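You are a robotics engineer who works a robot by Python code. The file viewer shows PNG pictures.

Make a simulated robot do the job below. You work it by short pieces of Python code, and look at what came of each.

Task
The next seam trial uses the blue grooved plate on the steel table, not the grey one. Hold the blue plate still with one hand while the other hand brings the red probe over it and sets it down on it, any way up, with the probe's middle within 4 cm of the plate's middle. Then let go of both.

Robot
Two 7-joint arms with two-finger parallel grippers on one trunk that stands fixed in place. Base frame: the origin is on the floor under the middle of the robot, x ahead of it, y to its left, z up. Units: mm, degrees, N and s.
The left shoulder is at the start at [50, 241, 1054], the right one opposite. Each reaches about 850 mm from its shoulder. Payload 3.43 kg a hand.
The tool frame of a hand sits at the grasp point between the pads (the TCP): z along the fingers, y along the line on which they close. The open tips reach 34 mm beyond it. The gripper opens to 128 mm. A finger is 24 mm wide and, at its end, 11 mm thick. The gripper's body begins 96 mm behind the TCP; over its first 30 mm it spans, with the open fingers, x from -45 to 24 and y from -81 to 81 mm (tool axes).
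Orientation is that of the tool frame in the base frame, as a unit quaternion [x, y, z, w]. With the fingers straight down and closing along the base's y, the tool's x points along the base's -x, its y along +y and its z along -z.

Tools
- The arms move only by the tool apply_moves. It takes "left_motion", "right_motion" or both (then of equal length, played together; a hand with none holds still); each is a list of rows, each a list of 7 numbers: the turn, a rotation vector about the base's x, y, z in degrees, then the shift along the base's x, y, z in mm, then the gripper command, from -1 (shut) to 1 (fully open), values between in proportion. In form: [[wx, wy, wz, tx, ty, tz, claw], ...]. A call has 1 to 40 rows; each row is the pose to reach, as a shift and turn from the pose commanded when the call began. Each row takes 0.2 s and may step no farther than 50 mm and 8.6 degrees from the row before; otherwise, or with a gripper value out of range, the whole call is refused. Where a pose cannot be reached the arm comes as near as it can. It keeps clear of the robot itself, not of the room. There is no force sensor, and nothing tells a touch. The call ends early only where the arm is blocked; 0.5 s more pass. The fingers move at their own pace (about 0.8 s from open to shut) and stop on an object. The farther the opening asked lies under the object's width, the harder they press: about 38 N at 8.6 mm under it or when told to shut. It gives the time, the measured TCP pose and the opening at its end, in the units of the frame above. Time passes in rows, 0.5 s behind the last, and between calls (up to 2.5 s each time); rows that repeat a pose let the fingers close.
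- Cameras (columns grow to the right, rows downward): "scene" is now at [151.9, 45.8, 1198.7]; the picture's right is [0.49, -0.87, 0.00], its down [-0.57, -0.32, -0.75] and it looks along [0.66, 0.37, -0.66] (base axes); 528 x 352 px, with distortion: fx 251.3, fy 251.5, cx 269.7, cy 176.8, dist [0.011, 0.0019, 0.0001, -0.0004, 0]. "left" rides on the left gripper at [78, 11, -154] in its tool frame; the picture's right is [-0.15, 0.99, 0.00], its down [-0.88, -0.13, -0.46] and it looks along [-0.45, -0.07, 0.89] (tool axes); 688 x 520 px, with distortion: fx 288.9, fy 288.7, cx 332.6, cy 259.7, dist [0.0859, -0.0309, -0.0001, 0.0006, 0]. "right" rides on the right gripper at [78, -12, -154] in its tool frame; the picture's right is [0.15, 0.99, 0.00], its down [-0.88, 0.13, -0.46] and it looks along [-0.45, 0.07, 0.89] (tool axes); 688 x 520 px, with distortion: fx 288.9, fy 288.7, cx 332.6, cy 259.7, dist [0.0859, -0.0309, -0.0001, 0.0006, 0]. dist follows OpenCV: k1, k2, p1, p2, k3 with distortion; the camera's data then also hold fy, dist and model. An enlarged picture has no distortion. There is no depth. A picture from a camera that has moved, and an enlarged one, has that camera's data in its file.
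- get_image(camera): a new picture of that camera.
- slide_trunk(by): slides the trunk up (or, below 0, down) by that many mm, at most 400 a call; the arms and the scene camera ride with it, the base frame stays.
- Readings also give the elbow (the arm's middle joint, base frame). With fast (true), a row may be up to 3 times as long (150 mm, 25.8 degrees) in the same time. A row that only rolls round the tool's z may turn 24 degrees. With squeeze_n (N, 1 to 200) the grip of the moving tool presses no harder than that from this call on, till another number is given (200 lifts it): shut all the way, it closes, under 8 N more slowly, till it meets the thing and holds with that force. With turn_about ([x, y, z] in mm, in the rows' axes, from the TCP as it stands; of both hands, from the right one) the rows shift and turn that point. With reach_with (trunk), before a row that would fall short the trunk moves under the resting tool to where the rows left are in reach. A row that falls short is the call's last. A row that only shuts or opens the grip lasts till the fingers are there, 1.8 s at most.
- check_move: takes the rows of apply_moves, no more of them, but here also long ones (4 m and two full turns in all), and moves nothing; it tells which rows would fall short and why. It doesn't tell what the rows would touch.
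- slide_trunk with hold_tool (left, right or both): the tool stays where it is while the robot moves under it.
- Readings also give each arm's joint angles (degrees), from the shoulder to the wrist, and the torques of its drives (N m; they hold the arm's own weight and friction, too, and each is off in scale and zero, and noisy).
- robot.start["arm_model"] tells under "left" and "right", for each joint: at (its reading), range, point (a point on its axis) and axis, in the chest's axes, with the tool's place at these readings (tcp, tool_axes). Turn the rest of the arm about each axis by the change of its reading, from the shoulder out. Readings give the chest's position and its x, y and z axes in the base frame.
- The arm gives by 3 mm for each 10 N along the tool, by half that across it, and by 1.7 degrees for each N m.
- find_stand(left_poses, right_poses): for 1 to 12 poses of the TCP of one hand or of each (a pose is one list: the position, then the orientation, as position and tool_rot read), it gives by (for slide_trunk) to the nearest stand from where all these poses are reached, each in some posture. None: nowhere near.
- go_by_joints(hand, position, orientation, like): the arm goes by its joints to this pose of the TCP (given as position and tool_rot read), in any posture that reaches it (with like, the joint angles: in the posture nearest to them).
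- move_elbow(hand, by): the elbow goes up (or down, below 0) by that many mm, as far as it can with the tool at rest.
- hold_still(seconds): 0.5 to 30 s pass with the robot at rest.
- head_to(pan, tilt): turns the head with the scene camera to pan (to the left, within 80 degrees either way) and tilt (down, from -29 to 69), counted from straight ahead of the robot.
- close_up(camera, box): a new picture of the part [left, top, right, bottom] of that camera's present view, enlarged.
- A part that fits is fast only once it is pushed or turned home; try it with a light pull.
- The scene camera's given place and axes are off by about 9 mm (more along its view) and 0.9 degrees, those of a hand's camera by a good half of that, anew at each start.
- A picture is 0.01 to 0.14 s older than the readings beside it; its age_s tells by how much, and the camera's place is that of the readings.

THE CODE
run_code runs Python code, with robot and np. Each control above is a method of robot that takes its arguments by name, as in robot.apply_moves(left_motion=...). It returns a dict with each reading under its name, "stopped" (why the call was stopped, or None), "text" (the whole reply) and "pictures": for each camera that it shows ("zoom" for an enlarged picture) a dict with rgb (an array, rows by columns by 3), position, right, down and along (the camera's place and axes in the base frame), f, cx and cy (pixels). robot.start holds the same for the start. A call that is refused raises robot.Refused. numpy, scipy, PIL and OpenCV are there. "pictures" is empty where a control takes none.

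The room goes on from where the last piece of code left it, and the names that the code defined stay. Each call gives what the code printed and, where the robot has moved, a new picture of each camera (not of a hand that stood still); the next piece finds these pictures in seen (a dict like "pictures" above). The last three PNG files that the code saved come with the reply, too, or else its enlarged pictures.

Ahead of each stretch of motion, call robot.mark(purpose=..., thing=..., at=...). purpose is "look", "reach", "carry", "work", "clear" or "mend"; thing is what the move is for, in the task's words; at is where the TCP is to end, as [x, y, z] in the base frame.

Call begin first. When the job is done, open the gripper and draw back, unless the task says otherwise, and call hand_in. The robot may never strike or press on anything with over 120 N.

Request:
begin()

```text
The code runs in /workdir/runs/start0.
time_s: 0.0
left_position: [295.5, 326.4, 1103.6]
left_tool_rot: [0.001, 1.0, 0.0, 0.001]
left_finger_gap: 128.1
left_joint angles: [0.6, 124.5, 36.5, 109.2, -43.1, 106.5, -142.0]
left_joint torques: [5.56, 7.61, 3.88, -4.39, 0.08, 0.02, -0.01]
left_elbow: [63.8, 491.8, 1239.8]
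right_position: [439.4, 37.5, 1030.2]
right_tool_rot: [0.0, 1.0, 0.0, 0.0]
right_finger_gap: 127.8
right_joint angles: [107.2, 0.5, -72.9, 69.9, -78.8, 111.6, -105.8]
right_joint torques: [15.66, 1.44, 4.8, -1.12, 0.06, 0.05, 0.32]
right_elbow: [344.6, -225.8, 1153.8]
trunk travel left (down, up): [-225.0, 176.0]
chest position: [-0.3, -0.4, 1053.9]
chest axes: [[1.0, 0.0004, 0.0], [-0.0004, 1.0, 0.0], [0.0, 0.0, 1.0]]
head pan, tilt: [29.2, 41.1]
at 0 s; pictures: scene, right, left
```

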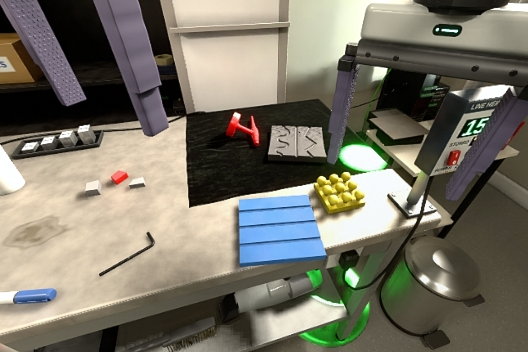

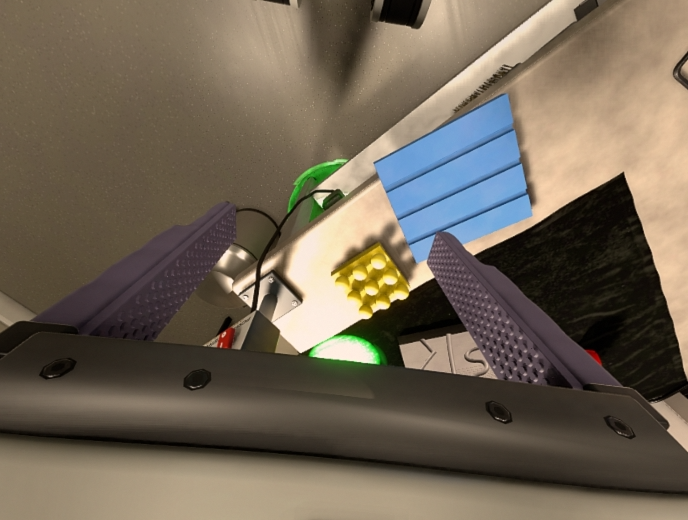

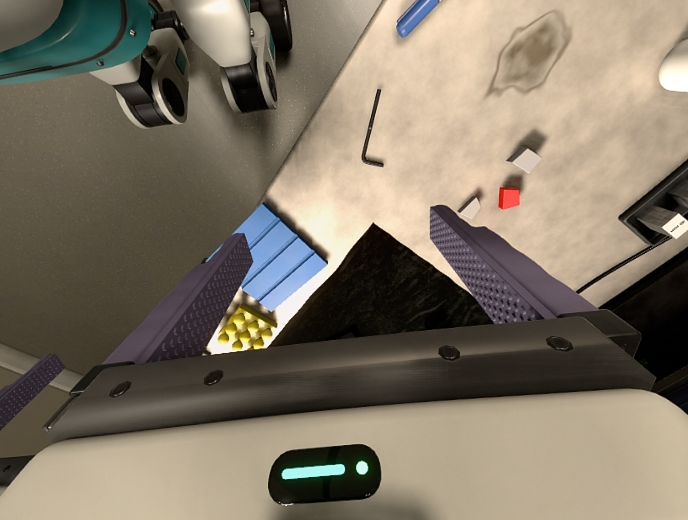

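```python
import json
S=robot.start
print(S.keys())
for k,v in S.items():
    if k not in('pictures',): print(k, v if k!='text' else '')
for c,p in S['pictures'].items():
    print(c,{k:(v if k!='rgb' else v.shape) for k,v in p.items()})
z1=robot.close_up(camera='scene',box=[200,95,288,155])
z2=robot.close_up(camera='scene',box=[215,170,380,280])
z3=robot.close_up(camera='scene',box=[160,70,420,243])
print({k:(v if k!='rgb' else v.shape) for k,v in z1['pictures']['zoom'].items()})
```

```text
dict_keys(['stopped', 'text', 'time_s', 'left_position', 'left_tool_rot', 'left_finger_gap', 'left_joint angles', 'left_joint torques', 'left_elbow', 'right_position', 'right_tool_rot', 'right_finger_gap', 'right_joint angles', 'right_joint torques', 'right_elbow', 'trunk travel left (down, up)', 'chest position', 'chest axes', 'head pan, tilt', 'pictures', 'arm_model'])
stopped None
text 
time_s 0.0
left_position [295.5, 326.4, 1103.6]
left_tool_rot [0.001, 1.0, 0.0, 0.001]
left_finger_gap 128.1
left_joint angles [0.6, 124.5, 36.5, 109.2, -43.1, 106.5, -142.0]
left_joint torques [5.56, 7.61, 3.88, -4.39, 0.08, 0.02, -0.01]
left_elbow [63.8, 491.8, 1239.8]
right_position [439.4, 37.5, 1030.2]
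right_tool_rot [0.0, 1.0, 0.0, 0.0]
right_finger_gap 127.8
right_joint angles [107.2, 0.5, -72.9, 69.9, -78.8, 111.6, -105.8]
right_joint torques [15.66, 1.44, 4.8, -1.12, 0.06, 0.05, 0.32]
right_elbow [344.6, -225.8, 1153.8]
trunk travel left (down, up) [-225.0, 176.0]
chest position [-0.3, -0.4, 1053.9]
chest axes [[1.0, 0.0004, 0.0], [-0.0004, 1.0, 0.0], [0.0, 0.0, 1.0]]
head pan, tilt [29.2, 41.1]
arm_model {'left': {'at': [0.62, 124.53, 36.54, 109.21, -43.15, 106.55, -142.01], 'range': [[-66.0, 170.0], [-23.0, 147.0], [-147.0, 147.0], [2.0, 144.0], [-164.0, 164.0], [-115.0, 115.0], [-172.0, 172.0]], 'point': [[50.0, 176.8, 0.0], [50.0, 241.2, 0.0], [49.4, 317.8, 52.7], [64.1, 489.8, 185.7], [141.7, 446.5, 227.0], [295.9, 326.2, 285.2], [295.9, 326.2, 230.2]], 'axis': [[0.0, -1.0, 0.0], [0.9999, 0.0, 0.0108], [0.0061, -0.8238, -0.5669], [0.6025, 0.4554, -0.6554], [-0.7557, 0.5898, -0.2849], [0.6152, 0.7884, 0.0002], [-0.0002, -0.0001, 1.0]], 'slides': [False, False, False, False, False, False, False], 'tcp': [296.0, 326.2, 49.2], 'tool_axes': [[-1.0, -0.0004, -0.0002], [-0.0004, 1.0, 0.0001], [0.0002, 0.0001, -1.0]]}, 'right': {'at': [107.25, 0.47, -72.86, 69.9, -78.78, 111.61, -105.8], 'range': [[-66.0, 170.0], [-23.0, 147.0], [-147.0, 147.0], [2.0, 144.0], [-164.0, 164.0], [-115.0, 115.0], [-172.0, 172.0]], 'point': [[50.0, -176.7, 0.0], [50.0, -241.1, 0.0], [138.8, -241.9, 27.6], [344.5, -224.6, 97.6], [387.2, -145.4, 136.6], [438.9, 37.1, 211.7], [438.9, 37.1, 156.7]], 'axis': [[0.0, -1.0, 0.0], [0.2965, 0.0, -0.955], [0.955, -0.0082, 0.2965], [-0.2857, -0.2946, 0.9119], [0.2531, 0.8946, 0.3683], [-0.9622, 0.2723, 0.0], [0.0001, 0.0001, -1.0]], 'slides': [False, False, False, False, False, False, False], 'tcp': [438.9, 37.1, -24.3], 'tool_axes': [[-1.0, -0.0001,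 -0.0001], [-0.0001, 1.0, 0.0001], [0.0001, 0.0001, -1.0]]}}
scene {'position': array([ 151.9,   45.8, 1198.7]), 'right': array([ 0.4876, -0.8731,  0.    ]), 'down': array([-0.5742, -0.3207, -0.7533]), 'along': array([ 0.6577,  0.3673, -0.6577]), 'f': 251.3, 'cx': 269.7, 'cy': 176.8, 'fy': 251.5, 'dist': array([ 0.011 ,  0.0019,  0.0001, -0.0004,  0.    ]), 'model': 'radial', 'age_s': 0.047, 'rgb': (352, 528, 3)}
right {'position': array([ 360.9,   26.4, 1180.9]), 'right': array([-1.459e-01,  9.894e-01, -1.000e-04]), 'down': array([0.8806, 0.1299, 0.4557]), 'along': array([ 0.4508,  0.0664, -0.8902]), 'f': 288.9, 'cx': 332.6, 'cy': 259.7, 'fy': 288.7, 'dist': array([ 0.0859, -0.0309, -0.0001,  0.0006,  0.    ]), 'model': 'radial', 'age_s': 0.051, 'rgb': (520, 688, 3)}
left {'position': array([ 217.9,  337.7, 1256.3]), 'right': array([ 1.453e-01,  9.893e-01, -7.000e-04]), 'down': array([ 0.8807, -0.1289,  0.4557]), 'along': array([ 0.4508, -0.0668, -0.8901]), 'f': 288.9, 'cx': 332.6, 'cy': 259.7, 'fy': 288.7, 'dist': array([ 0.0859, -0.0309, -0.0001,  0.0006,  0.    ]), 'model': 'radial', 'age_s': 0.025, 'rgb': (520, 688, 3)}
{'position': array([ 151.9,   45.8, 1198.7]), 'right': array([ 0.4876, -0.8731,  0.    ]), 'down': array([-0.5742, -0.3207, -0.7533]), 'along': array([ 0.6577,  0.3673, -0.6577]), 'f': 1485.2, 'cx': 415.5, 'cy': 482.5, 'age_s': 0.047, 'rgb': (354, 528, 3)}
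at 0 s; pictures: 002_zoom.png, 003_zoom.png, 004_zoom.png
```

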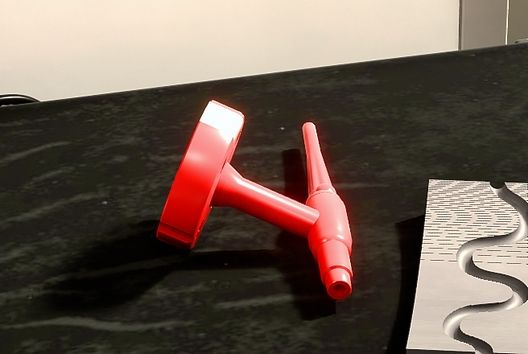

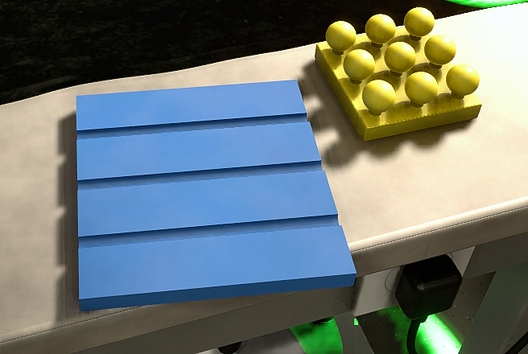

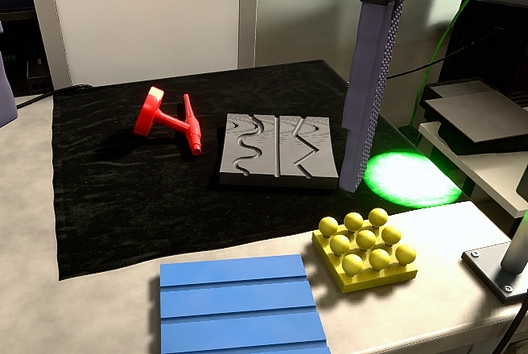

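```python
z4=robot.close_up(camera='right',box=[350,70,570,290])
z5=robot.close_up(camera='left',box=[180,185,350,355])
z6=robot.close_up(camera='scene',box=[214,100,274,160])
for z in (z2,z4,z5,z6): print({k:(v if k!='rgb' else v.shape) for k,v in z['pictures']['zoom'].items()})
import os; print(os.listdir('.'))
```

```text
{'position': array([ 151.9,   45.8, 1198.7]), 'right': array([ 0.4876, -0.8731,  0.    ]), 'down': array([-0.5742, -0.3207, -0.7533]), 'along': array([ 0.6577,  0.3673, -0.6577]), 'f': 805.2, 'cx': 175.0, 'cy': 22.9, 'age_s': 0.047, 'rgb': (354, 528, 3)}
{'position': array([ 360.9,   26.4, 1180.9]), 'right': array([-1.459e-01,  9.894e-01, -1.000e-04]), 'down': array([0.8806, 0.1299, 0.4557]), 'along': array([ 0.4508,  0.0664, -0.8902]), 'f': 694.8, 'cx': 50.1, 'cy': 443.0, 'age_s': 0.051, 'rgb': (516, 688, 3)}
{'position': array([ 217.9,  337.7, 1256.3]), 'right': array([ 1.453e-01,  9.893e-01, -7.000e-04]), 'down': array([ 0.8807, -0.1289,  0.4557]), 'along': array([ 0.4508, -0.0668, -0.8901]), 'f': 883.1, 'cx': 546.0, 'cy': 227.1, 'age_s': 0.025, 'rgb': (516, 688, 3)}
{'position': array([ 151.9,   45.8, 1198.7]), 'right': array([ 0.4876, -0.8731,  0.    ]), 'down': array([-0.5742, -0.3207, -0.7533]), 'along': array([ 0.6577,  0.3673, -0.6577]), 'f': 1485.2, 'cx': 415.7, 'cy': 453.2, 'age_s': 0.047, 'rgb': (354, 528, 3)}
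['now.json', '.link', '.new', '.mark', '.shown', 'printed.txt', 'pics']
at 0 s; pictures: 005_zoom.png, 006_zoom.png, 007_zoom.png
```

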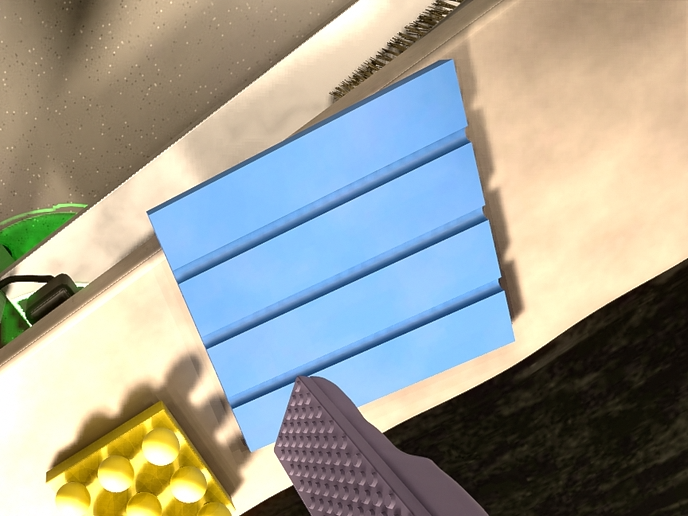

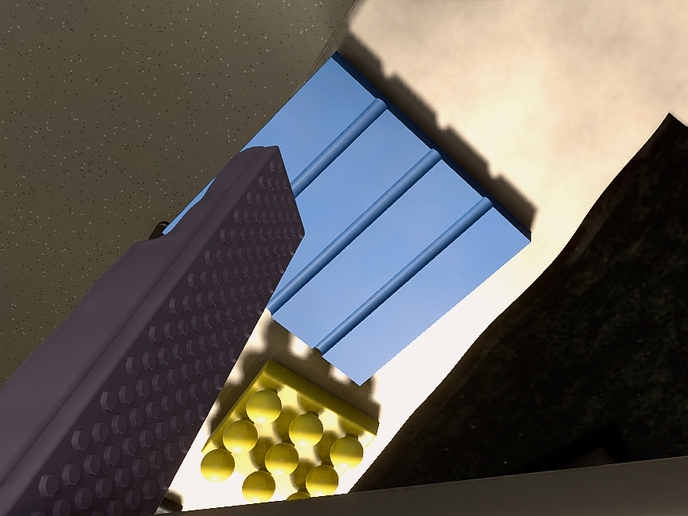

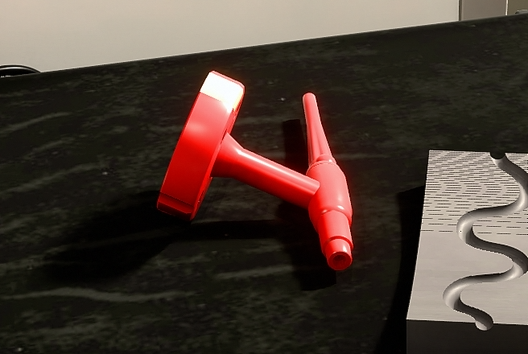

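```python
import cv2
from scipy.spatial.transform import Rotation as R
from PIL import Image
np.set_printoptions(precision=1,suppress=True)
def P(z): return z['pictures']['zoom'] if 'pictures' in z else z
def ray(p,uv):
    p=P(p)
    if 'dist' in p:
        K=np.array([[p['f'],0,p['cx']],[0,p.get('fy',p['f']),p['cy']],[0,0,1]])
        x,y=cv2.undistortPoints(np.array([[uv]],float),K,np.array(p['dist']))[0,0]
    else: x,y=(uv[0]-p['cx'])/p['f'],(uv[1]-p['cy'])/p['f']
    d=np.array(p['along'])+x*np.array(p['right'])+y*np.array(p['down'])
    return np.array(p['position'],float),d/np.linalg.norm(d)
def proj(p,X):
    p=P(p);v=np.array(X,float)-p['position']
    x,y=v@p['right']/(v@p['along']),v@p['down']/(v@p['along'])
    if 'dist' in p:
        k=p['dist'];r2=x*x+y*y;s=1+k[0]*r2+k[1]*r2*r2;x*=s;y*=s
    return np.array([p['cx']+p['f']*x,p['cy']+p['f']*y])
def tri(*obs):
    A=np.zeros((3,3));b=np.zeros(3);rs=[ray(*o) for o in obs]
    for o,d in rs:
        M=np.eye(3)-np.outer(d,d);A+=M;b+=M@o
    X=np.linalg.solve(A,b)
    return X,[round(float(np.linalg.norm(np.cross(X-o,d))),1) for o,d in rs]
def onz(p,uv,z):
    o,d=ray(p,uv);return o+d*(z-o[2])/d[2]
C={'NL':[(z2,(79,299)),(z4,(454,60)),(z5,(333,55))],
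'FL':[(z2,(77,96)),(z4,(514,341)),(z5,(530,241))],
'FR':[(z2,(296,80)),(z4,(250,452)),(z5,(360,386))],
'NR':[(z2,(356,273)),(z4,(147,212)),(z5,(163,234))]}
for k,o in C.items(): print(k,tri(*o),tri(o[1],o[2]),tri(o[0],o[1]))
SP=S['pictures']
print('mat corner',tri((z3,(59,279)),(SP['right'],(624,172)),(z5,(669,113))))
print('hex',tri((SP['scene'],(100,275)),(SP['left'],(379,90))))
print('redcube',tri((SP['scene'],(120,176)),(SP['left'],(509,197))))
print('ball',tri((z2,(379,96)),(z4,(161,446)),(z5,(263,405))))
```

```text
NL (array([325.5, 207.3, 808.1]), [6.9, 5.8, 4.6]) (array([325.2, 210.3, 815.3]), [2.9, 2.9]) (array([322. , 202.5, 816.1]), [5.5, 5.5])
FL (array([448.3, 292.7, 810.4]), [7.9, 6.4, 2.9]) (array([446.2, 294.6, 818.8]), [0.6, 0.6]) (array([444. , 287.7, 816.4]), [6.8, 6.8])
FR (array([539.4, 170.7, 804. ]), [6.5, 5.6, 2.0]) (array([536.2, 173.6, 811.9]), [0.0, 0.0]) (array([536.9, 169.7, 805.8]), [6.0, 6.0])
NR (array([414.7,  82.2, 803. ]), [4.8, 4.7, 5.1]) (array([413.6,  85.6, 808.6]), [3.8, 3.8]) (array([409.3,  80.3, 810.2]), [3.4, 3.4])
mat corner (array([384.6, 377.7, 803.9]), [8.1, 6.3, 3.8])
hex (array([202.2, 404.2, 786.7]), [3.2, 3.2])
redcube (array([382.2, 594.7, 792.8]), [0.7, 0.7])
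ball (array([536.1, 112.7, 818.5]), [5.7, 5.3, 0.8])
at 0 s; pictures: none, as the robot has not moved
```

```python
z7=robot.close_up(camera='scene',box=[285,220,373,280])
z8=robot.close_up(camera='scene',box=[205,235,293,295])
z9=robot.close_up(camera='right',box=[320,120,435,206])
```

```text
at 0 s; pictures: 008_zoom.png, 009_zoom.png, 010_zoom.png
```

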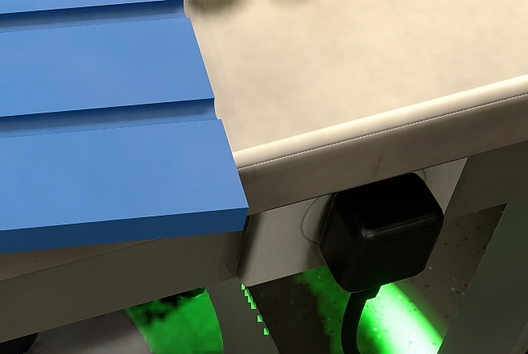

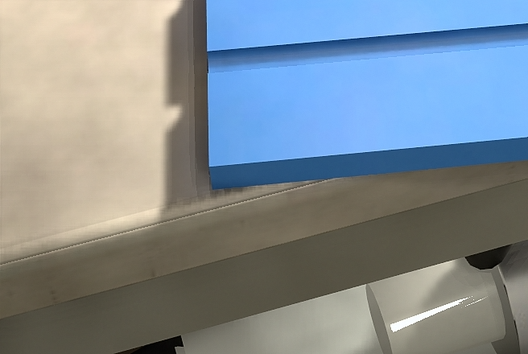

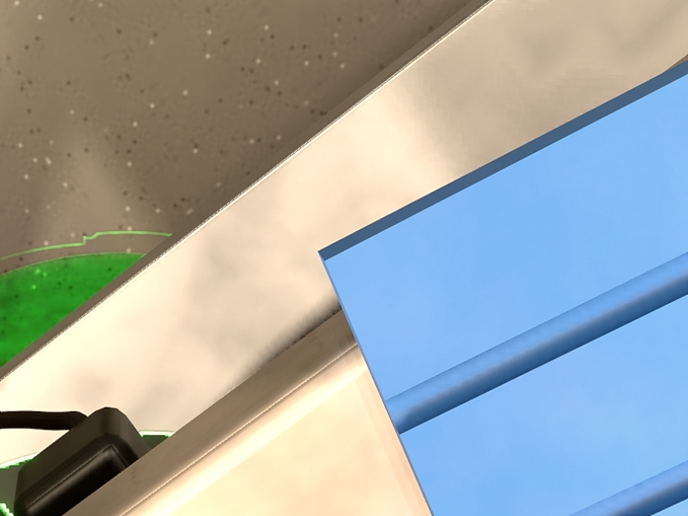

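```python
from scipy.optimize import least_squares
# bundle adjust: per camera 6 dof with priors
cams={'s':SP['scene'],'r':SP['right'],'l':SP['left']}
def cam_of(p):
    p=P(p)
    for k,c in cams.items():
        if np.allclose(c['position'],p['position'],atol=.5): return k
def adj(p,d):
    p=dict(P(p)); Rm=R.from_rotvec(np.radians(d[3:])).as_matrix()
    p['position']=np.array(p['position'])+d[:3]
    for k in('right','down','along'): p[k]=Rm@np.array(p[k])
    return p
pts={'NL':[(z8,(209,166)),(z4,(454,60)),(z5,(333,55))],
'FL':[(z2,(77,96)),(z4,(514,341)),(z5,(530,241))],
'FR':[(z2,(296,80)),(z4,(250,452)),(z5,(360,386))],
'NR':[(z7,(248,207)),(z9,(323,260))],
'NRb':[(z7,(245,229)),(z9,(318,251))],
'mat':[(z3,(59,279)),(SP['right'],(624,172)),(z5,(669,113))],
'hex':[(SP['scene'],(100,275)),(SP['left'],(379,90))],
'cube':[(SP['scene'],(120,176)),(SP['left'],(509,197))],
'b1':[(z2,(379,96)),(z4,(161,446)),(z5,(263,405))],
'b2':[(z2,(420,88)),(z4,(115,473)),(z5,(239,436))],
'b3':[(z2,(358,65)),(z4,(189,484)),(z5,(305,429))],
}
names=list(pts); X0=np.array([tri(*pts[n])[0] for n in names])
def res(v):
    D={'s':v[0:6],'r':v[6:12],'l':v[12:18]};X=dict(zip(names,v[18:].reshape(-1,3)));r=[]
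    for n in names:
        for p,uv in pts[n]:
            q=adj(p,D[cam_of(p)]); r+=list((proj(q,X[n])-uv)/(1.2 if 'dist' not in q else 1.0))
    r+=list(D['s'][:3]/6)+list(D['s'][3:]/.55)
    for k in 'rl': r+=list(D[k][:3]/3)+list(D[k][3:]/.3)
    for n in('FL','FR','NR'): r.append((X[n][2]-X['NL'][2])/.2)
    r+=list((X['NR']-X['NRb'])[:2]/.2)
    return np.array(r)
so=least_squares(res,np.r_[np.zeros(18),X0.ravel()])
v=so.x;print(v[:18].reshape(3,6).round(2).tolist(),so.cost)
X=dict(zip(names,v[18:].reshape(-1,3)))
for n in names: print(n,X[n])
for a,b in(('NL','FL'),('FL','FR'),('FR','NR'),('NR','NL')): d=X[b]-X[a];print(a,b,np.linalg.norm(d),np.degrees(np.arctan2(d[1],d[0])))
D={'s':v[0:6],'r':v[6:12],'l':v[12:18]}
A=lambda p: adj(p,D[cam_of(p)])
zt=X['NRb'][2]
for p,uv in((z7,(236,168)),(z7,(528,91)),(z8,(0,264)),(z8,(335,178)),(z9,(357,345)),(z9,(115,516))): print(onz(A(p),uv,zt-2))
cov=np.linalg.inv(so.jac.T@so.jac);print(np.sqrt(np.diag(cov))[18:].reshape(-1,3)[:5])
```

```text
[[1.53, 4.97, 4.02, 0.2, -0.35, -0.01], [1.97, 1.2, -5.97, -0.19, -0.02, -0.22], [-2.35, -2.44, 4.97, -0.33, 0.04, 0.08]] 12.248540660854152
NL [326.3 205.  816.9]
FL [447.7 289.8 817. ]
FR [533.6 168.6 816.9]
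NR [411.8  82.6 816.9]
NRb [411.7  82.6 805.8]
mat [385.2 374.6 809.1]
hex [202.2 396.3 809.1]
cube [374.1 579.5 815.5]
b1 [529.3 112.3 832.6]
b2 [550.1  90.7 832.4]
b3 [550.4 133.2 833. ]
NL FL 148.02045271618613 34.920224765514625
FL FR 148.5198041548756 -54.64415738663387
FR NR 149.163480479392 -144.7816877720703
NR NL 149.2915379883831 124.9156831037817
[431.7  91.9 803.8]
[505.2  19.3 803.8]
[279.  244.  803.8]
[346.9 175.9 803.8]
[429.3  95.  803.8]
[472.7  50.6 803.8]
[[2.5 2.5 5.9]
 [3.5 3.1 5.9]
 [4.5 2.6 5.9]
 [3.1 2.6 5.9]
 [3.1 2.6 6. ]]
at 0 s; pictures: none, as the robot has not moved
```

```python
a6=A(z6)
for n,uv,z in(('disc bottom',(176,216),808),('disc centre',(200,146),840),('disc top',(228,80),870),('stem at disc',(222,155),838),('stem at body',(312,192),822),('body',(330,192),818),('near tip',(338,258),818),('far tip',(309,96),818)):
    print(n,onz(a6,uv,z))
ar=A(SP['right'])
print('probe top in right',proj(ar,onz(a6,(228,80),870)), 'near tip',proj(ar,onz(a6,(338,258),818)))
print('grey plate corners',[onz(A(z3),uv,825) for uv in((226,114),(328,117),(337,178),(219,172))])
print('pole foot',onz(A(SP['scene']),(412,205),808))
def frame(z,x):
    z=np.array(z,float);z/=np.linalg.norm(z);x=np.array(x,float);x-=z*(x@z);x/=np.linalg.norm(x)
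    return R.from_matrix(np.c_[x,np.cross(z,x),z])
def row(p0,R0,p,Rr,g): return [*np.degrees((Rr*R0.inv()).as_rotvec()),*(np.array(p)-p0),g]
pr=np.array(S['right_position']);Rr0=R.from_quat(S['right_tool_rot'])
u=np.array([1,1,0])/2**.5;e=np.array([-1,1,0])/2**.5
for nm,x in(('A',-e),('B',e)):
    Rt=frame(u,x)
    r=robot.check_move(right_motion=[row(pr,Rr0,[350,35,815],Rt,-.3),row(pr,Rr0,[392,77,811],Rt,-.3)])
    print(nm,r['text'])
```

```text
disc bottom [654.2 467.6 808. ]
disc centre [672.2 462.1 840. ]
disc top [688.9 453.9 870. ]
stem at disc [673.  449.7 838. ]
stem at body [687.4 407.5 822. ]
body [697.3 403.4 818. ]
near tip [648.4 368.8 818. ]
far tip [778.5 467.  818. ]
probe top in right [590.2 398.4] near tip [523.3 344.5]
grey plate corners [array([745.3, 375.7, 825. ]), array([810.6, 240.7, 825. ]), array([672.7, 177.8, 825. ]), array([612.2, 312.4, 825. ])]
pole foot [621.1 -34.4 808. ]
A right hand would fall short: row 1, 2 (row 1: the arm would meet the robot's body; short by 95.0 mm and 61.0 degrees; another posture of the arm reaches the last pose; with reach_with the robot looks for a place from which the rows are in reach)
B every row is in reach
at 0 s; pictures: scene
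```

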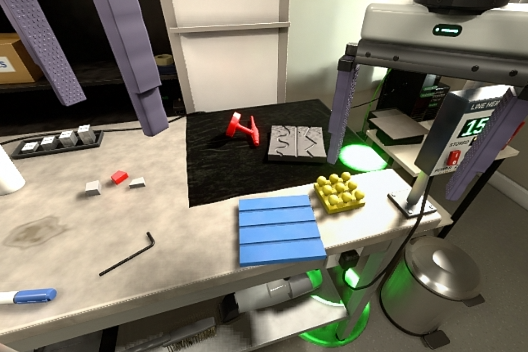

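```python
from scipy.spatial.transform import Slerp
from scipy.interpolate import CubicSpline
cmd={'left':[np.array(S['left_position']),R.from_quat(S['left_tool_rot']),128.],
     'right':[np.array(S['right_position']),R.from_quat(S['right_tool_rot']),128.]}
G=lambda gap: float(np.clip(gap/64-1,-1,1))
def ease(n):
    t=np.arange(1,n+1)/n; return 0.35*t+0.65*(0.5-0.5*np.cos(np.pi*t))
def line(h,p,Rt,gap,n,ctrl=None,gfrac=.7):
    p0,R0,g0=cmd[h];sl=Slerp([0,1],R.concatenate([R0,Rt]));out=[];p=np.array(p,float)
    for s in ease(n):
        s=min(s,1.)
        q=p0+(p-p0)*s if ctrl is None else (1-s)**2*p0+2*s*(1-s)*np.array(ctrl)+s*s*p
        out.append((q,sl(s),g0+(gap-g0)*min(1,s/gfrac)))
    return out
def rows(h,path):
    p0,R0,_=cmd[h];return [[float(x) for x in row(p0,R0,p,Rr,G(g))] for p,Rr,g in path]
def steps(h,path):
    ps=[cmd[h][0]]+[a[0] for a in path];rs=[cmd[h][1]]+[a[1] for a in path]
    return max(np.linalg.norm(b-a) for a,b in zip(ps,ps[1:])),max(np.degrees((b*a.inv()).magnitude()) for a,b in zip(rs,rs[1:]))
def go(check=False,kw={},**paths):
    args={h+'_motion':rows(h,p) for h,p in paths.items()}
    if check: return robot.check_move(**args)['text']
    r=robot.apply_moves(**args,**kw)
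    for h,p in paths.items(): cmd[h]=list(p[-1])
    print(r['text'])
    return r
def disc_frame(head,alpha,lean):
    c=np.array([np.cos(np.radians(head)),np.sin(np.radians(head)),0])
    sh=np.array([c[1],-c[0],0]);a=np.radians(alpha)
    s=sh*np.cos(a)+np.array([0,0,-np.sin(a)]);d=-sh*np.sin(a)+np.array([0,0,-np.cos(a)])
    z=d*np.cos(np.radians(lean))+c*np.sin(np.radians(lean));y=-s
    return R.from_matrix(np.c_[np.cross(y,z),y,z])
RL=disc_frame(37,18,33);zL=RL.as_matrix()[:,2]
dc=np.array([672,462,840.]);gL=dc-zL*48;preL=gL-zL*85
print(RL.as_matrix().round(2).tolist(),gL,preL)
RR=frame(u,e)
preR=np.array([352,47,812.])
pl=line('left',preL,RL,56,17);prr=line('right',preR,RR,42,17,ctrl=[365,25,920])
print(steps('left',pl),steps('right',prr))
print(go(check=True,left=pl+[(gL,RL,56)],right=prr+[(np.array([385,85,811.]),RR,42)]))
print(go(check=True,left=pl+[(gL,RL,56),(gL+[0,0,70],RL,56),(np.array([415,190,960.]),RL,56),(np.array([415,190,885.]),RL,56)],right=prr+[(np.array([385,85,811.]),RR,42)]*4))
```

```text
[[-0.77, -0.57, 0.28], [-0.37, 0.76, 0.53], [-0.52, 0.31, -0.8]] [658.6 436.3 878.3] [634.9 390.9 946.1]
(np.float64(30.58798444655128), np.float64(3.898926508788348)) (np.float64(19.029316756328157), np.float64(7.929063122415046))
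left hand would fall short: row 18 (row 18: joint 1, 2 at its end (1 is at the shoulder); short by 64.0 mm and 0.0 degrees; another posture of the arm reaches the last pose; with reach_with the robot looks for a place from which the rows are in reach)
right hand would fall short: row 15, 16, 17, 18 (row 15: the arm would meet the robot's body; short by 6.0 mm and 2.0 degrees; another posture of the arm reaches the last pose; with reach_with the robot looks for a place from which the rows are in reach)
left hand would fall short: row 18, 19, 20, 21 (row 18: joint 1, 2 at its end (1 is at the shoulder); short by 64.0 mm and 0.0 degrees; another posture of the arm reaches the last pose; with reach_with the robot looks for a place from which the rows are in reach)
right hand would fall short: row 15, 16, 17, 18, 19, 20, 21 (row 15: the arm would meet the robot's body; short by 6.0 mm and 2.0 degrees; another posture of the arm reaches the last pose; with reach_with the robot looks for a place from which the rows are in reach)
at 0 s; pictures: scene
```

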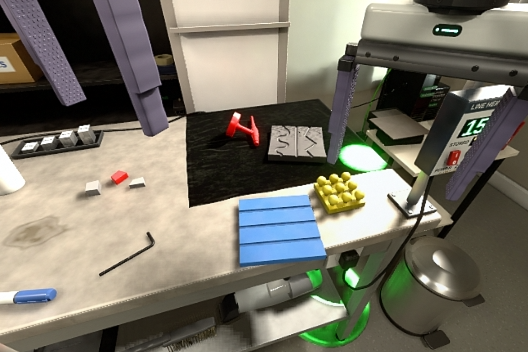

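```python
AM=S['arm_model'];chest=np.array(S['chest position'])
def fk(h,q,ch=None):
    m=AM[h];Rm=np.eye(3);t=np.zeros(3);pts=[]
    for a,p,ax,qq in zip(m['at'],m['point'],m['axis'],q):
        p=np.array(p);ax=np.array(ax);ax=ax/np.linalg.norm(ax)
        pts.append(Rm@p+t)
        Rj=R.from_rotvec(ax*np.radians(qq-a)).as_matrix()
        t=Rm@(p-Rj@p)+t;Rm=Rm@Rj
    c=chest if ch is None else ch
    return Rm@np.array(m['tcp'])+t+c,R.from_matrix(Rm@np.array(m['tool_axes']).T),np.array(pts)+c
def ik(h,p,Rt,q0,ch=None,w=.02):
    rg=np.array(AM[h]['range']);q0=np.clip(q0,rg[:,0]+1,rg[:,1]-1)
    def f(q):
        a,b,_=fk(h,q,ch);return np.r_[a-p,4*np.degrees((b*Rt.inv()).as_rotvec()),w*(q-q0)]
    s=least_squares(f,q0,bounds=(rg[:,0],rg[:,1]));return s.x,np.linalg.norm(s.fun[:6])
rng=np.random.default_rng(0)
def sols(h,p,Rt,n=25,ch=None):
    rg=np.array(AM[h]['range']);o=[]
    for i in range(n):
        q,er=ik(h,p,Rt,rng.uniform(rg[:,0],rg[:,1]),ch,w=.005)
        if er<1:o.append(q)
    for q in sorted(o,key=lambda q:q[0]): print(q,'elbow',fk(h,q,ch)[2][3])
print('left grasp');sols('left',gL,RL)
print('right');sols('right',np.array([392,77,811.]),RR)
q=np.array(AM['left']['at'])
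for p,Rt,_ in pl+[(gL,RL,0)]:
    q,er=ik('left',p,Rt,q);print(q,round(er,1))
```

```text
left grasp
[ 61.6  11.2  -4.9  60.3 -21.  -99.6  18.3] elbow [326.9 299.1 926.4]
[  62.2   15.1  -12.    60.3  -13.4 -100.8   22.2] elbow [324.5 317.3 930.9]
[  62.7   -0.4   15.7   60.3  137.4   93.2 -172. ] elbow [333.9 243.8 928.6]
[ 72.   30.8 -48.4  60.3  22.1 -99.4  41.2] elbow [314.5 386.4 981.9]
[ 81.5 -20.7  69.9  60.3 -90.9 -67.2  -3.2] elbow [ 344.   148.7 1016.8]
[  84.1   36.1  -75.3   60.3 -136.8   93.  -128.9] elbow [ 310.6  408.  1031.8]
[  88.2  -22.2   83.6   60.3 -102.5  -60.6   -2.4] elbow [ 344.1  142.1 1046.7]
[  99.9   35.8 -107.5   60.3 -114.5   82.2 -121.2] elbow [ 309.3  406.8 1093.2]
[ 106.7  -18.2  122.    60.3 -141.5  -45.     9.8] elbow [ 339.9  160.1 1129.6]
[ 110.1   31.2 -130.1   60.3   81.7  -72.7   61.7] elbow [ 310.7  388.3 1135.4]
[ 113.6   28.2 -139.4   60.3  -91.    68.3 -117.9] elbow [ 311.9  375.7 1151.6]
[ 116.1   25.2 -147.    60.3   95.5  -64.5   61.9] elbow [ 313.2  363.  1164. ]
right
[-21.1  -3.8 -29.2 120.9  45.9 -25.4  33. ] elbow [ -45.2 -211.1  759.6]
[-16.6   3.4 -34.3 120.9  34.4 -19.7  50.6] elbow [ -23.2 -248.9  752. ]
[-15.6   4.9 -35.5 120.9  30.9 -18.7  55.3] elbow [ -17.9 -256.5  751. ]
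[-12.7   8.7 -38.7 120.9  19.7 -16.6  69.7] elbow [  -3.  -275.9  749.7]
[ -11.9    9.7  -39.6  120.9 -164.    16.2 -105.6] elbow [   1.4 -281.1  749.6]
[ -11.9    9.7  -39.6  120.9 -164.    16.2 -105.6] elbow [   1.4 -281.1  749.6]
[ -11.9    9.7  -39.6  120.9 -164.    16.2 -105.6] elbow [   1.4 -281.1  749.6]
[ -11.9    9.7  -39.6  120.9 -164.    16.2 -105.6] elbow [   1.4 -281.2  749.6]
[ 16.7  29.2 -70.  120.9 129.3  30.4 -15.7] elbow [ 136.5 -376.3  787.8]
[ 20.1  30.2 -73.6 120.9 -52.3 -32.9 168.2] elbow [ 150.6 -380.8  795.1]
[ 34.6  32.1 -88.7 120.9 124.9  43.4   0.6] elbow [ 205.3 -389.4  829.3]
[ 36.3  32.1 -90.5 120.9 124.8  44.6   1.8] elbow [ 211.3 -389.4  833.6]
[  45.5   31.4 -100.   120.9  -55.1  -51.2 -172. ] elbow [ 243.3 -386.2  858.7]
[  46.    31.3 -100.5  120.9  125.    51.6    8.3] elbow [ 244.9 -385.9  860. ]
[  63.4   25.8 -118.7  120.9  -52.2  -65.1 -160.1] elbow [ 301.7 -360.8  916.8]
[  64.7   25.1 -120.1  120.9  128.1   66.2   20.9] elbow [ 305.7 -357.7  921.6]
[  65.6   24.6 -121.2  120.9  128.4   67.1   21.6] elbow [ 308.7 -355.1  925.3]
[  72.6   20.1 -128.5  120.9  -49.1  -73.2 -153. ] elbow [ 328.8 -333.6  953.3]
[  -0.3  124.9   36.3  109.   -44.6  105.4 -142. ] 0.0
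[  -1.7  125.7   35.8  108.8  -46.6  103.5 -141.7] 0.0
[  -3.6  126.8   35.3  108.4  -49.   101.1 -141.2] 0.0
[  -6.   128.2   34.7  107.7  -51.7   98.1 -140.4] 0.0
[  -8.9  130.    34.   106.8  -54.6   94.8 -139.2] 0.0
[ -12.2  132.1   33.4  105.5  -57.7   91.1 -137.5] 0.0
[ -15.9  134.6   32.7  103.7  -60.7   87.3 -135.4] 0.0
[ -19.9  137.3   32.1  101.4  -63.7   83.6 -132.9] 0.0
[ -24.1  140.3   31.5   98.6  -66.4   80.2 -130.2] 0.0
[ -28.4  143.3   30.9   95.2  -68.9   77.1 -127.4] 0.0
[ -32.7  146.4   30.4   91.4  -71.1   74.5 -124.7] 0.0
[ -38.6  147.    33.8   87.3  -76.    75.2 -121.4] 0.0
[ -44.8  147.    38.6   83.   -81.6   77.1 -118.7] 0.0
[ -50.8  147.    44.    78.7  -87.2   79.4 -116.9] 0.0
[ -56.3  147.    49.7   74.8  -92.7   81.8 -116. ] 0.0
[ -61.3  147.    55.5   71.4  -98.    84.2 -115.7] 0.0
[ -65.5  147.    60.8   68.8 -102.6   86.3 -115.9] 0.0
[ -66.   147.    45.2   65.9  -96.9   69.2 -116. ] 11.5
at 0 s; pictures: none, as the robot has not moved
```

```python
def hd(a): return np.array([np.cos(np.radians(a)),np.sin(np.radians(a)),0])
NR=X['NR'].copy()
for H in(45,50,55,60):
  RR=frame(hd(H),hd(H+90))
  tip=NR+e*14+u*(20.6-4-12*np.sin(np.radians(H-45)));tip[2]=811.3
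  gR=tip-34*hd(H)
  for back in(38,50):
    preR=gR-back*hd(H)
    prr=line('right',preR,RR,42,16,ctrl=[preR[0]+15,preR[1]-5,900])
    print(H,back,gR,preR,steps('right',prr),go(check=True,right=prr+[(gR,RR,42)]))
```

```text
45 38 [389.6  80.2 811.3] [362.7  53.3 811.3] (np.float64(20.42196705510181), np.float64(8.39328432080183)) right hand would fall short: row 14, 15, 16, 17 (row 14: the arm would meet the robot's body; short by 4.0 mm and 2.0 degrees; another posture of the arm reaches the last pose; with reach_with the robot looks for a place from which the rows are in reach)
45 50 [389.6  80.2 811.3] [354.2  44.8 811.3] (np.float64(20.71246170426154), np.float64(8.39328432080183)) right hand would fall short: row 15, 16, 17 (row 15: the arm would meet the robot's body; short by 8.0 mm and 4.0 degrees; another posture of the arm reaches the last pose; with reach_with the robot looks for a place from which the rows are in reach)
50 38 [391.   77.5 811.3] [366.6  48.4 811.3] (np.float64(20.25034382424321), np.float64(8.248024187955899)) every row is in reach
50 50 [391.   77.5 811.3] [358.9  39.2 811.3] (np.float64(20.517797487228574), np.float64(8.248024187955899)) every row is in reach
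55 38 [392.6  74.9 811.3] [370.8  43.8 811.3] (np.float64(20.087601023034626), np.float64(8.117571098985659)) every row is in reach
55 50 [392.6  74.9 811.3] [364.   34.  811.3] (np.float64(20.333077640286458), np.float64(8.117571098985659)) every row is in reach
60 38 [394.4  72.6 811.3] [375.4  39.7 811.3] (np.float64(19.93429336326891), np.float64(8.002696996507161)) every row is in reach
60 50 [394.4  72.6 811.3] [369.4  29.3 811.3] (np.float64(20.15894655486901), np.float64(8.002696996507161)) every row is in reach
at 0 s; pictures: scene
```

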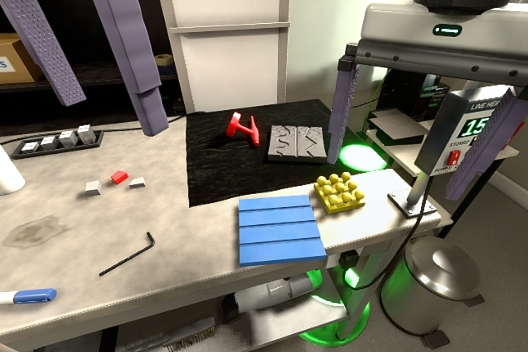

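```python
H=52;RR=frame(hd(H),hd(H+90))
tip=NR+e*14+u*(20.6-4-12*np.sin(np.radians(H-45)));tip[2]=811.3
gR=tip-34*hd(H);preR=gR-42*hd(H)
prr=line('right',preR,RR,42,16,ctrl=[preR[0]+12,preR[1]-8,900])
for p,Rt,g in prr[6:]:
    c=np.array([p+Rt.apply([x,y,34]) for x in(-12,12) for y in(-g/2-11,g/2+11)])
    print(p,'min z',c[:,2].min().round(),'gap to corner',((NR-c)@u).min().round())
t=go(check=True,right=prr+[(gR,RR,42)]);print(t)
if 'every row' in t:
    robot.mark(purpose='reach',thing='blue grooved plate',at=gR.round().tolist())
    r=go(right=prr)
```

```text
[396.8  37.4 929.3] min z 871.0 gap to corner -15.0
[390.2  37.9 910.4] min z 854.0 gap to corner -8.0
[384.3  38.4 892. ] min z 839.0 gap to corner -0.0
[379.2  39.1 874.7] min z 827.0 gap to corner 7.0
[375.1  39.9 859. ] min z 815.0 gap to corner 11.0
[371.8  40.7 845.1] min z 804.0 gap to corner 15.0
[369.4  41.5 833.3] min z 795.0 gap to corner 18.0
[367.7  42.3 823.6] min z 788.0 gap to corner 21.0
[366.5  42.9 816.3] min z 783.0 gap to corner 24.0
[365.8  43.3 811.3] min z 779.0 gap to corner 25.0
every row is in reach
time_s: 3.8
left_position: [295.5, 326.5, 1103.6]
left_tool_rot: [0.0, 1.0, 0.0, 0.001]
left_finger_gap: 128.1
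left_joint angles: [0.6, 124.5, 36.5, 109.2, -43.1, 106.6, -142.0]
left_joint torques: [5.94, 8.14, 3.65, -4.43, 0.04, -0.02, 0.02]
left_elbow: [63.8, 491.8, 1239.8]
right_position: [367.2, 42.7, 810.8]
right_tool_rot: [0.231, 0.67, 0.667, 0.23]
right_finger_gap: 42.1
right_joint angles: [-6.4, 28.3, -44.2, 126.1, -165.0, 11.0, -89.5]
right_joint torques: [4.77, -0.67, 1.09, 6.41, 0.07, -0.79, 0.37]
right_elbow: [31.7, -375.3, 774.4]
right joints allow a turn about the tool's z of: [100.0, -80.0]
trunk travel left (down, up): [-225.0, 176.0]
chest position: [-0.3, -0.4, 1053.6]
chest axes: [[1.0, 0.0, 0.0], [0.0, 1.0, 0.0], [0.0, 0.0, 1.0]]
head pan, tilt: [29.2, 41.1]
at 4 s; pictures: scene, right
```

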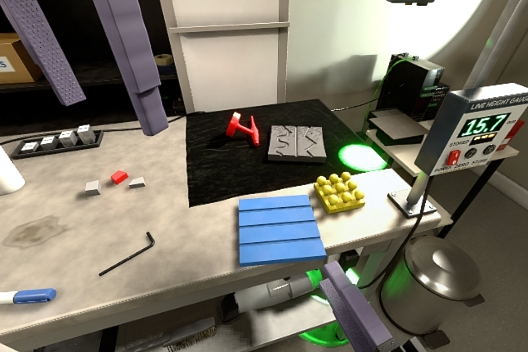

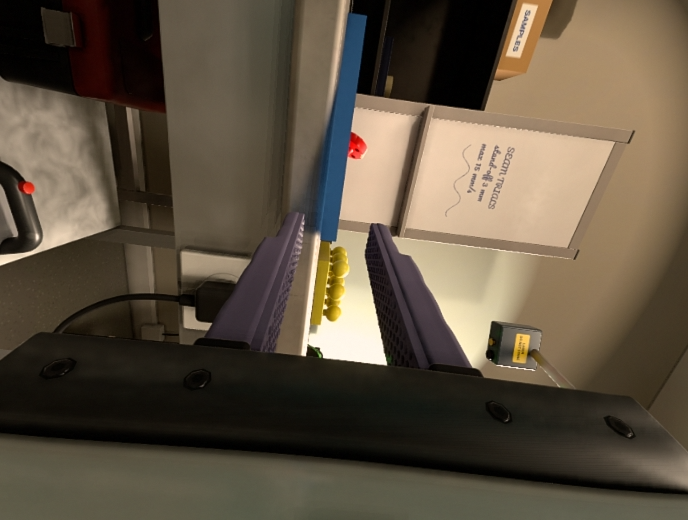

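```python
seen1=dict(seen);r1=r
y1=robot.close_up(camera='right',box=[280,185,400,275])
y2=robot.close_up(camera='right',box=[290,0,410,90])
y3=robot.close_up(camera='scene',box=[290,235,378,295])
for z in (y1,y2,y3): print({k:(v if k!='rgb' else v.shape) for k,v in P(z).items()})
print(P(y1)['right'].tolist(),P(y1)['along'].tolist())
```

```text
{'position': array([209.5, -31.4, 799.7]), 'right': array([-0.1,  0.1,  1. ]), 'down': array([ 0.4, -0.9,  0.1]), 'along': array([0.9, 0.4, 0.1]), 'f': 1662.9, 'cx': 301.9, 'cy': 427.7, 'age_s': 0.041, 'rgb': (516, 688, 3)}
{'position': array([209.5, -31.4, 799.7]), 'right': array([-0.1,  0.1,  1. ]), 'down': array([ 0.4, -0.9,  0.1]), 'along': array([0.9, 0.4, 0.1]), 'f': 1703.8, 'cx': 244.9, 'cy': 1476.4, 'age_s': 0.041, 'rgb': (516, 688, 3)}
{'position': array([ 152. ,   45.7, 1198.4]), 'right': array([ 0.5, -0.9,  0. ]), 'down': array([-0.6, -0.3, -0.8]), 'along': array([ 0.7,  0.4, -0.7]), 'f': 1489.2, 'cx': -116.3, 'cy': -344.1, 'age_s': 0.037, 'rgb': (354, 528, 3)}
[-0.1118, 0.0919, 0.9895] [0.9033, 0.4244, 0.0626]
at 4 s; pictures: 029_zoom.png, 030_zoom.png, 031_zoom.png
```

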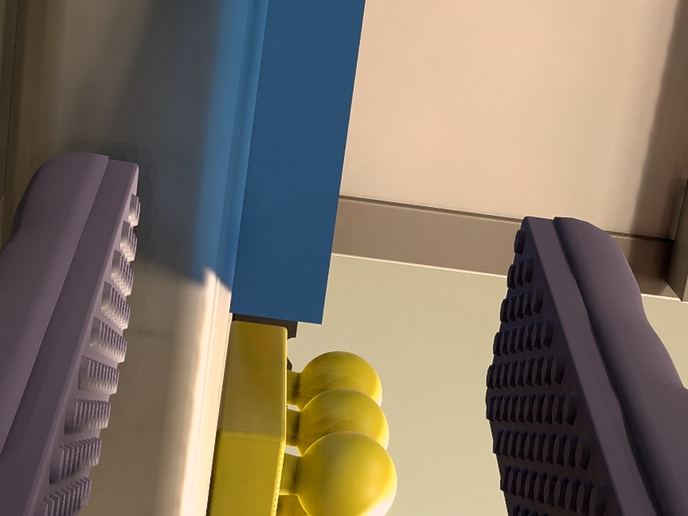

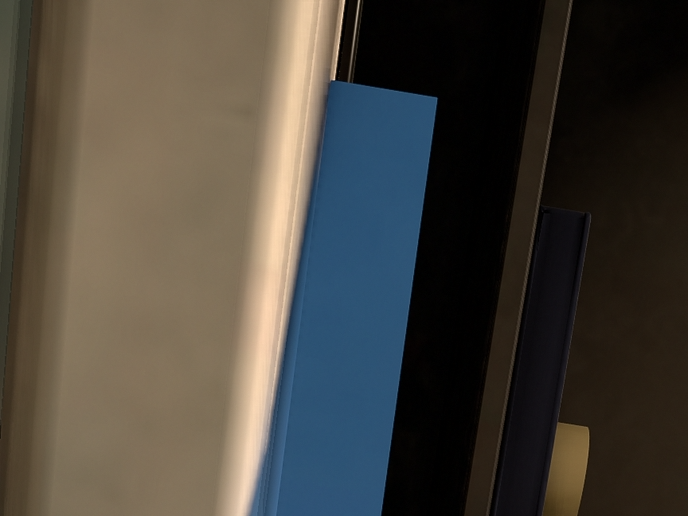

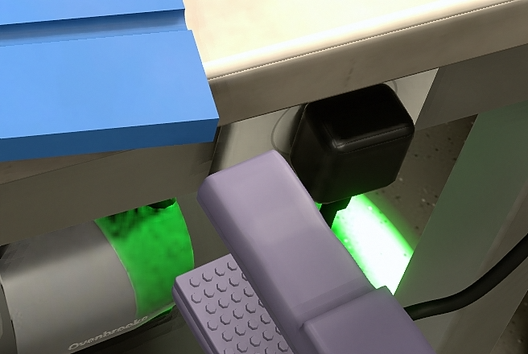

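```python
def adj(p,d):
    p=dict(P(p));B=np.c_[p['right'],p['down'],p['along']]
    U,_,Vt=np.linalg.svd(B);B=U@Vt
    p['position']=np.array(p['position'])+B@d[:3]
    B=B@R.from_rotvec(np.radians(d[3:])).as_matrix()
    p['right'],p['down'],p['along']=B.T
    return p
reg=[('s',SP['scene']),('r',SP['right']),('l',SP['left']),('r',P(y1)),('s',P(y3))]
def cam_of(p):
    p=P(p)
    for k,c in reg:
        if np.allclose(c['position'],p['position'],atol=1): return k
pts['NR']+=[(y1,(322,323))];pts['NRb']+=[(y1,(231,313))];pts['NL']+=[(y2,(437,98))]
pts['b1']+=[(y1,(346,483))]
pR1=np.array(r1['right_position']);RR1=R.from_quat(r1['right_tool_rot'])
# finger obs: (pic,uv,pose,gap,sx,sy,outer)
fo=[(y1,(525,217),pR1,RR1,42.1,1,1,0),(y1,(138,164),pR1,RR1,42.1,1,-1,0),
    (y3,(175,277),pR1,RR1,42.1,1,-1,0),(y3,(198,194),pR1,RR1,42.1,1,1,0),
    (z4,(299,376),pr,Rr0,127.8,1,1,0),(z5,(277,146),np.array(S['left_position']),R.from_quat(S['left_tool_rot']),128.1,1,-1,0)]
def solve():
    global X,D,so
    names=list(pts); X0=np.array([tri(*pts[n])[0] for n in names])
    def res(v,show=False):
        D={'s':v[0:6],'r':v[6:12],'l':v[12:18]};w,zt_,off=v[18:21];X=dict(zip(names,v[21:].reshape(-1,3)));r=[]
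        for n in names:
            for p,uv in pts[n]:
                q=adj(p,D[cam_of(p)]);er=proj(q,X[n])-uv; r+=list(er/max(1,q['f']/600))
                if show and np.abs(er).max()>2.5: print(n,uv,er)
        for p,uv,pp,Rp,gap,sx,sy,ou in fo:
            q=adj(p,D[cam_of(p)]);er=proj(q,pp+Rp.apply([sx*w,sy*(gap/2+off),zt_]))-uv;r+=list(er/(q['f']/300))
            if show: print('finger',uv,er)
        r+=[(w-11)/1.5,(zt_-34)/1,(off-.7)/1]
        r+=list(D['s'][:3]/6)+list(D['s'][3:]/.55)
        for k in 'rl': r+=list(D[k][:3]/3)+list(D[k][3:]/.3)
        for n in('FL','FR','NR'): r.append((X[n][2]-X['NL'][2])/.2)
        r+=list((X['NR']-X['NRb'])[:2]/.2)
        return np.array(r)
    so=least_squares(res,np.r_[np.zeros(18),11,34,.7,X0.ravel()]);v=so.x;res(v,True)
    print(v[:18].reshape(3,6).round(2).tolist(),v[18:21],so.cost)
    X=dict(zip(names,v[21:].reshape(-1,3)));D={'s':v[0:6],'r':v[6:12],'l':v[12:18]}
    sd=np.sqrt(np.diag(np.linalg.inv(so.jac.T@so.jac)))[21:].reshape(-1,3)
    for n,s in zip(names,sd): print(n,X[n],s)
solve()
zt=X['NRb'][2]
for p,uv in((z7,(236,168)),(z7,(528,91)),(z8,(0,264)),(z8,(335,178)),(z9,(357,345)),(z9,(115,516)),(z9,(342,309))):
    for dz in (2,4):
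        q=onz(A(p),uv,zt-dz);print(dz,q,'overhang',((q-X['NR'])@u).round(1))
for n in('NR','NRb','NL'):print(n,RR1.inv().apply(X[n]-pR1))
```

```text
NRb (318, 251) [-2.6  0.7]
b1 (346, 483) [ 0.  -2.7]
finger (525, 217) [ 1.3 -1.8]
finger (138, 164) [ 3.8 -0.2]
finger (175, 277) [-0.5 -5.1]
finger (198, 194) [-2.4 -3.1]
finger (299, 376) [0.3 4.1]
finger (277, 146) [-0.3 -1.5]
[[-3.11, -5.04, 2.23, 0.27, 0.26, 0.03], [-0.04, 0.36, 9.37, 0.15, -0.54, 0.26], [-3.33, -0.54, -3.08, -0.23, -0.26, 0.0]] [13.6 33.4  1. ] 19.74620260266912
NL [328.6 204.1 812.9] [1.2 0.7 0.5]
FL [450.8 288.5 812.9] [1.3 1.  0.5]
FR [536.7 166.5 812.8] [1.4 0.7 0.5]
NR [414.3  80.7 812.9] [1.2 0.6 0.5]
NRb [414.4  80.6 800.8] [1.2 0.6 0.5]
mat [388.6 374.2 804.1] [1.5 1.4 1.7]
hex [204.4 396.5 804.5] [1.7 2.2 4.2]
cube [378.8 581.7 808.7] [3.2 4.9 6.3]
b1 [532.2 109.7 828.9] [1.4 0.6 0.7]
b2 [552.7  88.3 828.9] [1.7 0.7 1.7]
b3 [553.3 130.9 829.4] [1.6 0.7 1.6]
2 [435.   90.  798.8] overhang 21.2
4 [436.4  90.2 796.8] overhang 22.3
2 [508.8  16.6 798.8] overhang 21.5
4 [510.6  16.4 796.8] overhang 22.6
2 [281.5 243.6 798.8] overhang 21.3
4 [282.2 244.6 796.8] overhang 22.5
2 [349.7 174.9 798.8] overhang 20.9
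4 [350.7 175.5 796.8] overhang 22.0
2 [431.8  93.3 798.8] overhang 21.3
4 [432.2  93.7 796.8] overhang 21.8
2 [475.4  48.5 798.8] overhang 20.4
4 [475.9  48.6 796.8] overhang 20.9
2 [425.1  88.7 798.8] overhang 13.3
4 [425.4  89.  796.8] overhang 13.7
NR [-13.7   2.4  58.9]
NRb [-13.7  -9.7  59. ]
NL [129.9   2.5 103.3]
at 4 s; pictures: none, as the robot has not moved
```

```python
NR=X['NR'].copy()
tip=NR+e*14+u*(21.0-4-12*np.sin(np.radians(H-45)));tip[2]=807.0
gR=tip-34*hd(H);print(gR,gR-pR1)
gRc=gR+0.5*(cmd['right'][0]-pR1)
path=line('right',gRc,RR,26,5,gfrac=1)
t=go(check=True,right=path);print(t)
if 'every row' in t:
    robot.mark(purpose='reach',thing='blue grooved plate',at=gR.round().tolist())
    r=go(right=path+[(gRc,RR,0)],kw=dict(squeeze_n=25))
    y4=robot.close_up(camera='right',box=[270,190,390,280])
    y5=robot.close_up(camera='scene',box=[270,215,370,282])
```

```text
[394.5  74.8 807. ] [27.3 32.1 -3.8]
every row is in reach
time_s: 6.3
left_position: [295.5, 326.5, 1103.6]
left_tool_rot: [0.001, 1.0, 0.0, 0.001]
left_finger_gap: 128.1
left_joint angles: [0.6, 124.5, 36.5, 109.2, -43.2, 106.6, -142.0]
left_joint torques: [5.76, 8.01, 3.78, -4.46, 0.07, 0.03, 0.01]
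left_elbow: [63.8, 491.8, 1239.8]
right_position: [394.8, 73.1, 806.8]
right_tool_rot: [0.23, 0.668, 0.67, 0.229]
right_finger_gap: 11.9
right_joint angles: [-2.3, 20.0, -44.4, 119.2, -155.6, 13.1, -101.1]
right_joint torques: [5.8, -1.45, 0.77, 6.39, 0.26, -1.06, 0.35]
right_elbow: [53.9, -334.7, 758.7]
right joints allow a turn about the tool's z of: [50.0, -80.0]
trunk travel left (down, up): [-225.0, 176.0]
chest position: [-0.3, -0.4, 1054.0]
chest axes: [[1.0, 0.0, 0.0], [0.0, 1.0, 0.0], [0.0, 0.0, 1.0]]
head pan, tilt: [29.2, 41.1]
at 6 s; pictures: scene, right, 034_zoom.png, 035_zoom.png
```

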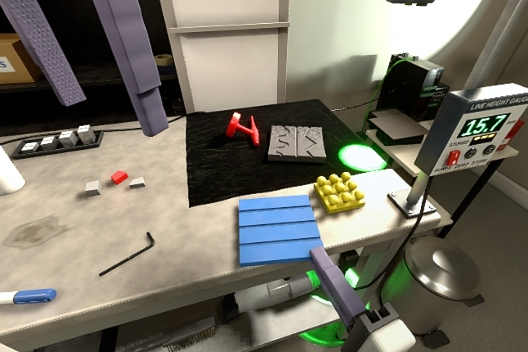

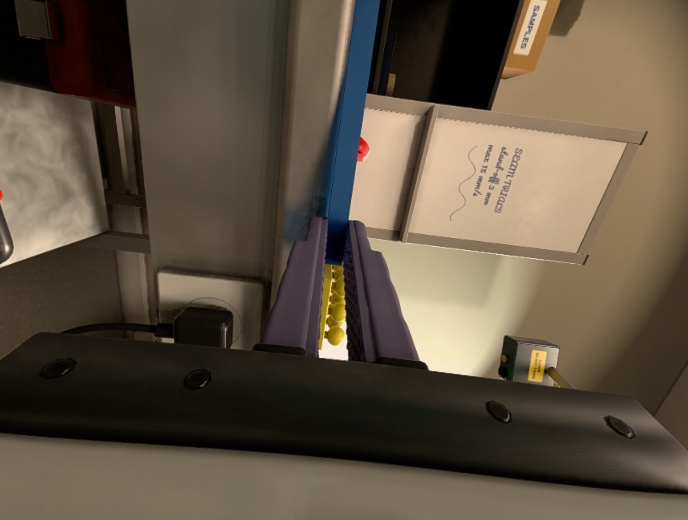

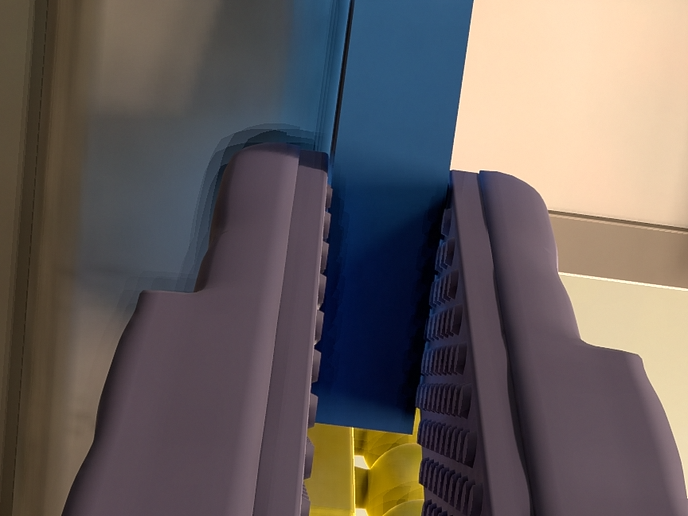

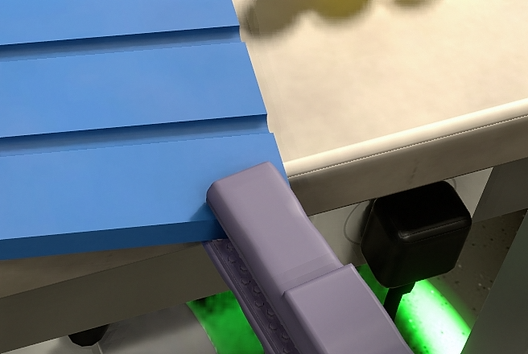

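```python
r2=r
y6=robot.close_up(camera='right',box=[310,105,425,191])
y7=robot.close_up(camera='scene',box=[215,170,380,280])
y8=robot.close_up(camera='scene',box=[200,95,288,155])
reg+=[('r',P(y6)),('s',P(y7))]
a8=A(y8);a6=A(z6)
for n,uv,z in(('disc bottom',(176,216),803),('disc centre',(200,146),836),('stem at disc',(222,155),833),('body',(330,192),813),('near tip',(338,258),813),('far tip',(309,96),813)):
    print(n,onz(a6,uv,z))
print({n:proj(A(y7),X[n]) for n in('NL','FL','FR','NR')})
```

```text
disc bottom [658.7 466.2 803. ]
disc centre [675.5 459.7 836. ]
stem at disc [677.8 448.5 833. ]
body [702.1 401.8 813. ]
near tip [653.  367.4 813. ]
far tip [783.4 465.2 813. ]
{'NL': array([ 78.2, 298.8]), 'FL': array([76.4, 96.3]), 'FR': array([296. ,  79.6]), 'NR': array([356.5, 273.4])}
at 6 s; pictures: 037_zoom.png, 038_zoom.png, 039_zoom.png
```

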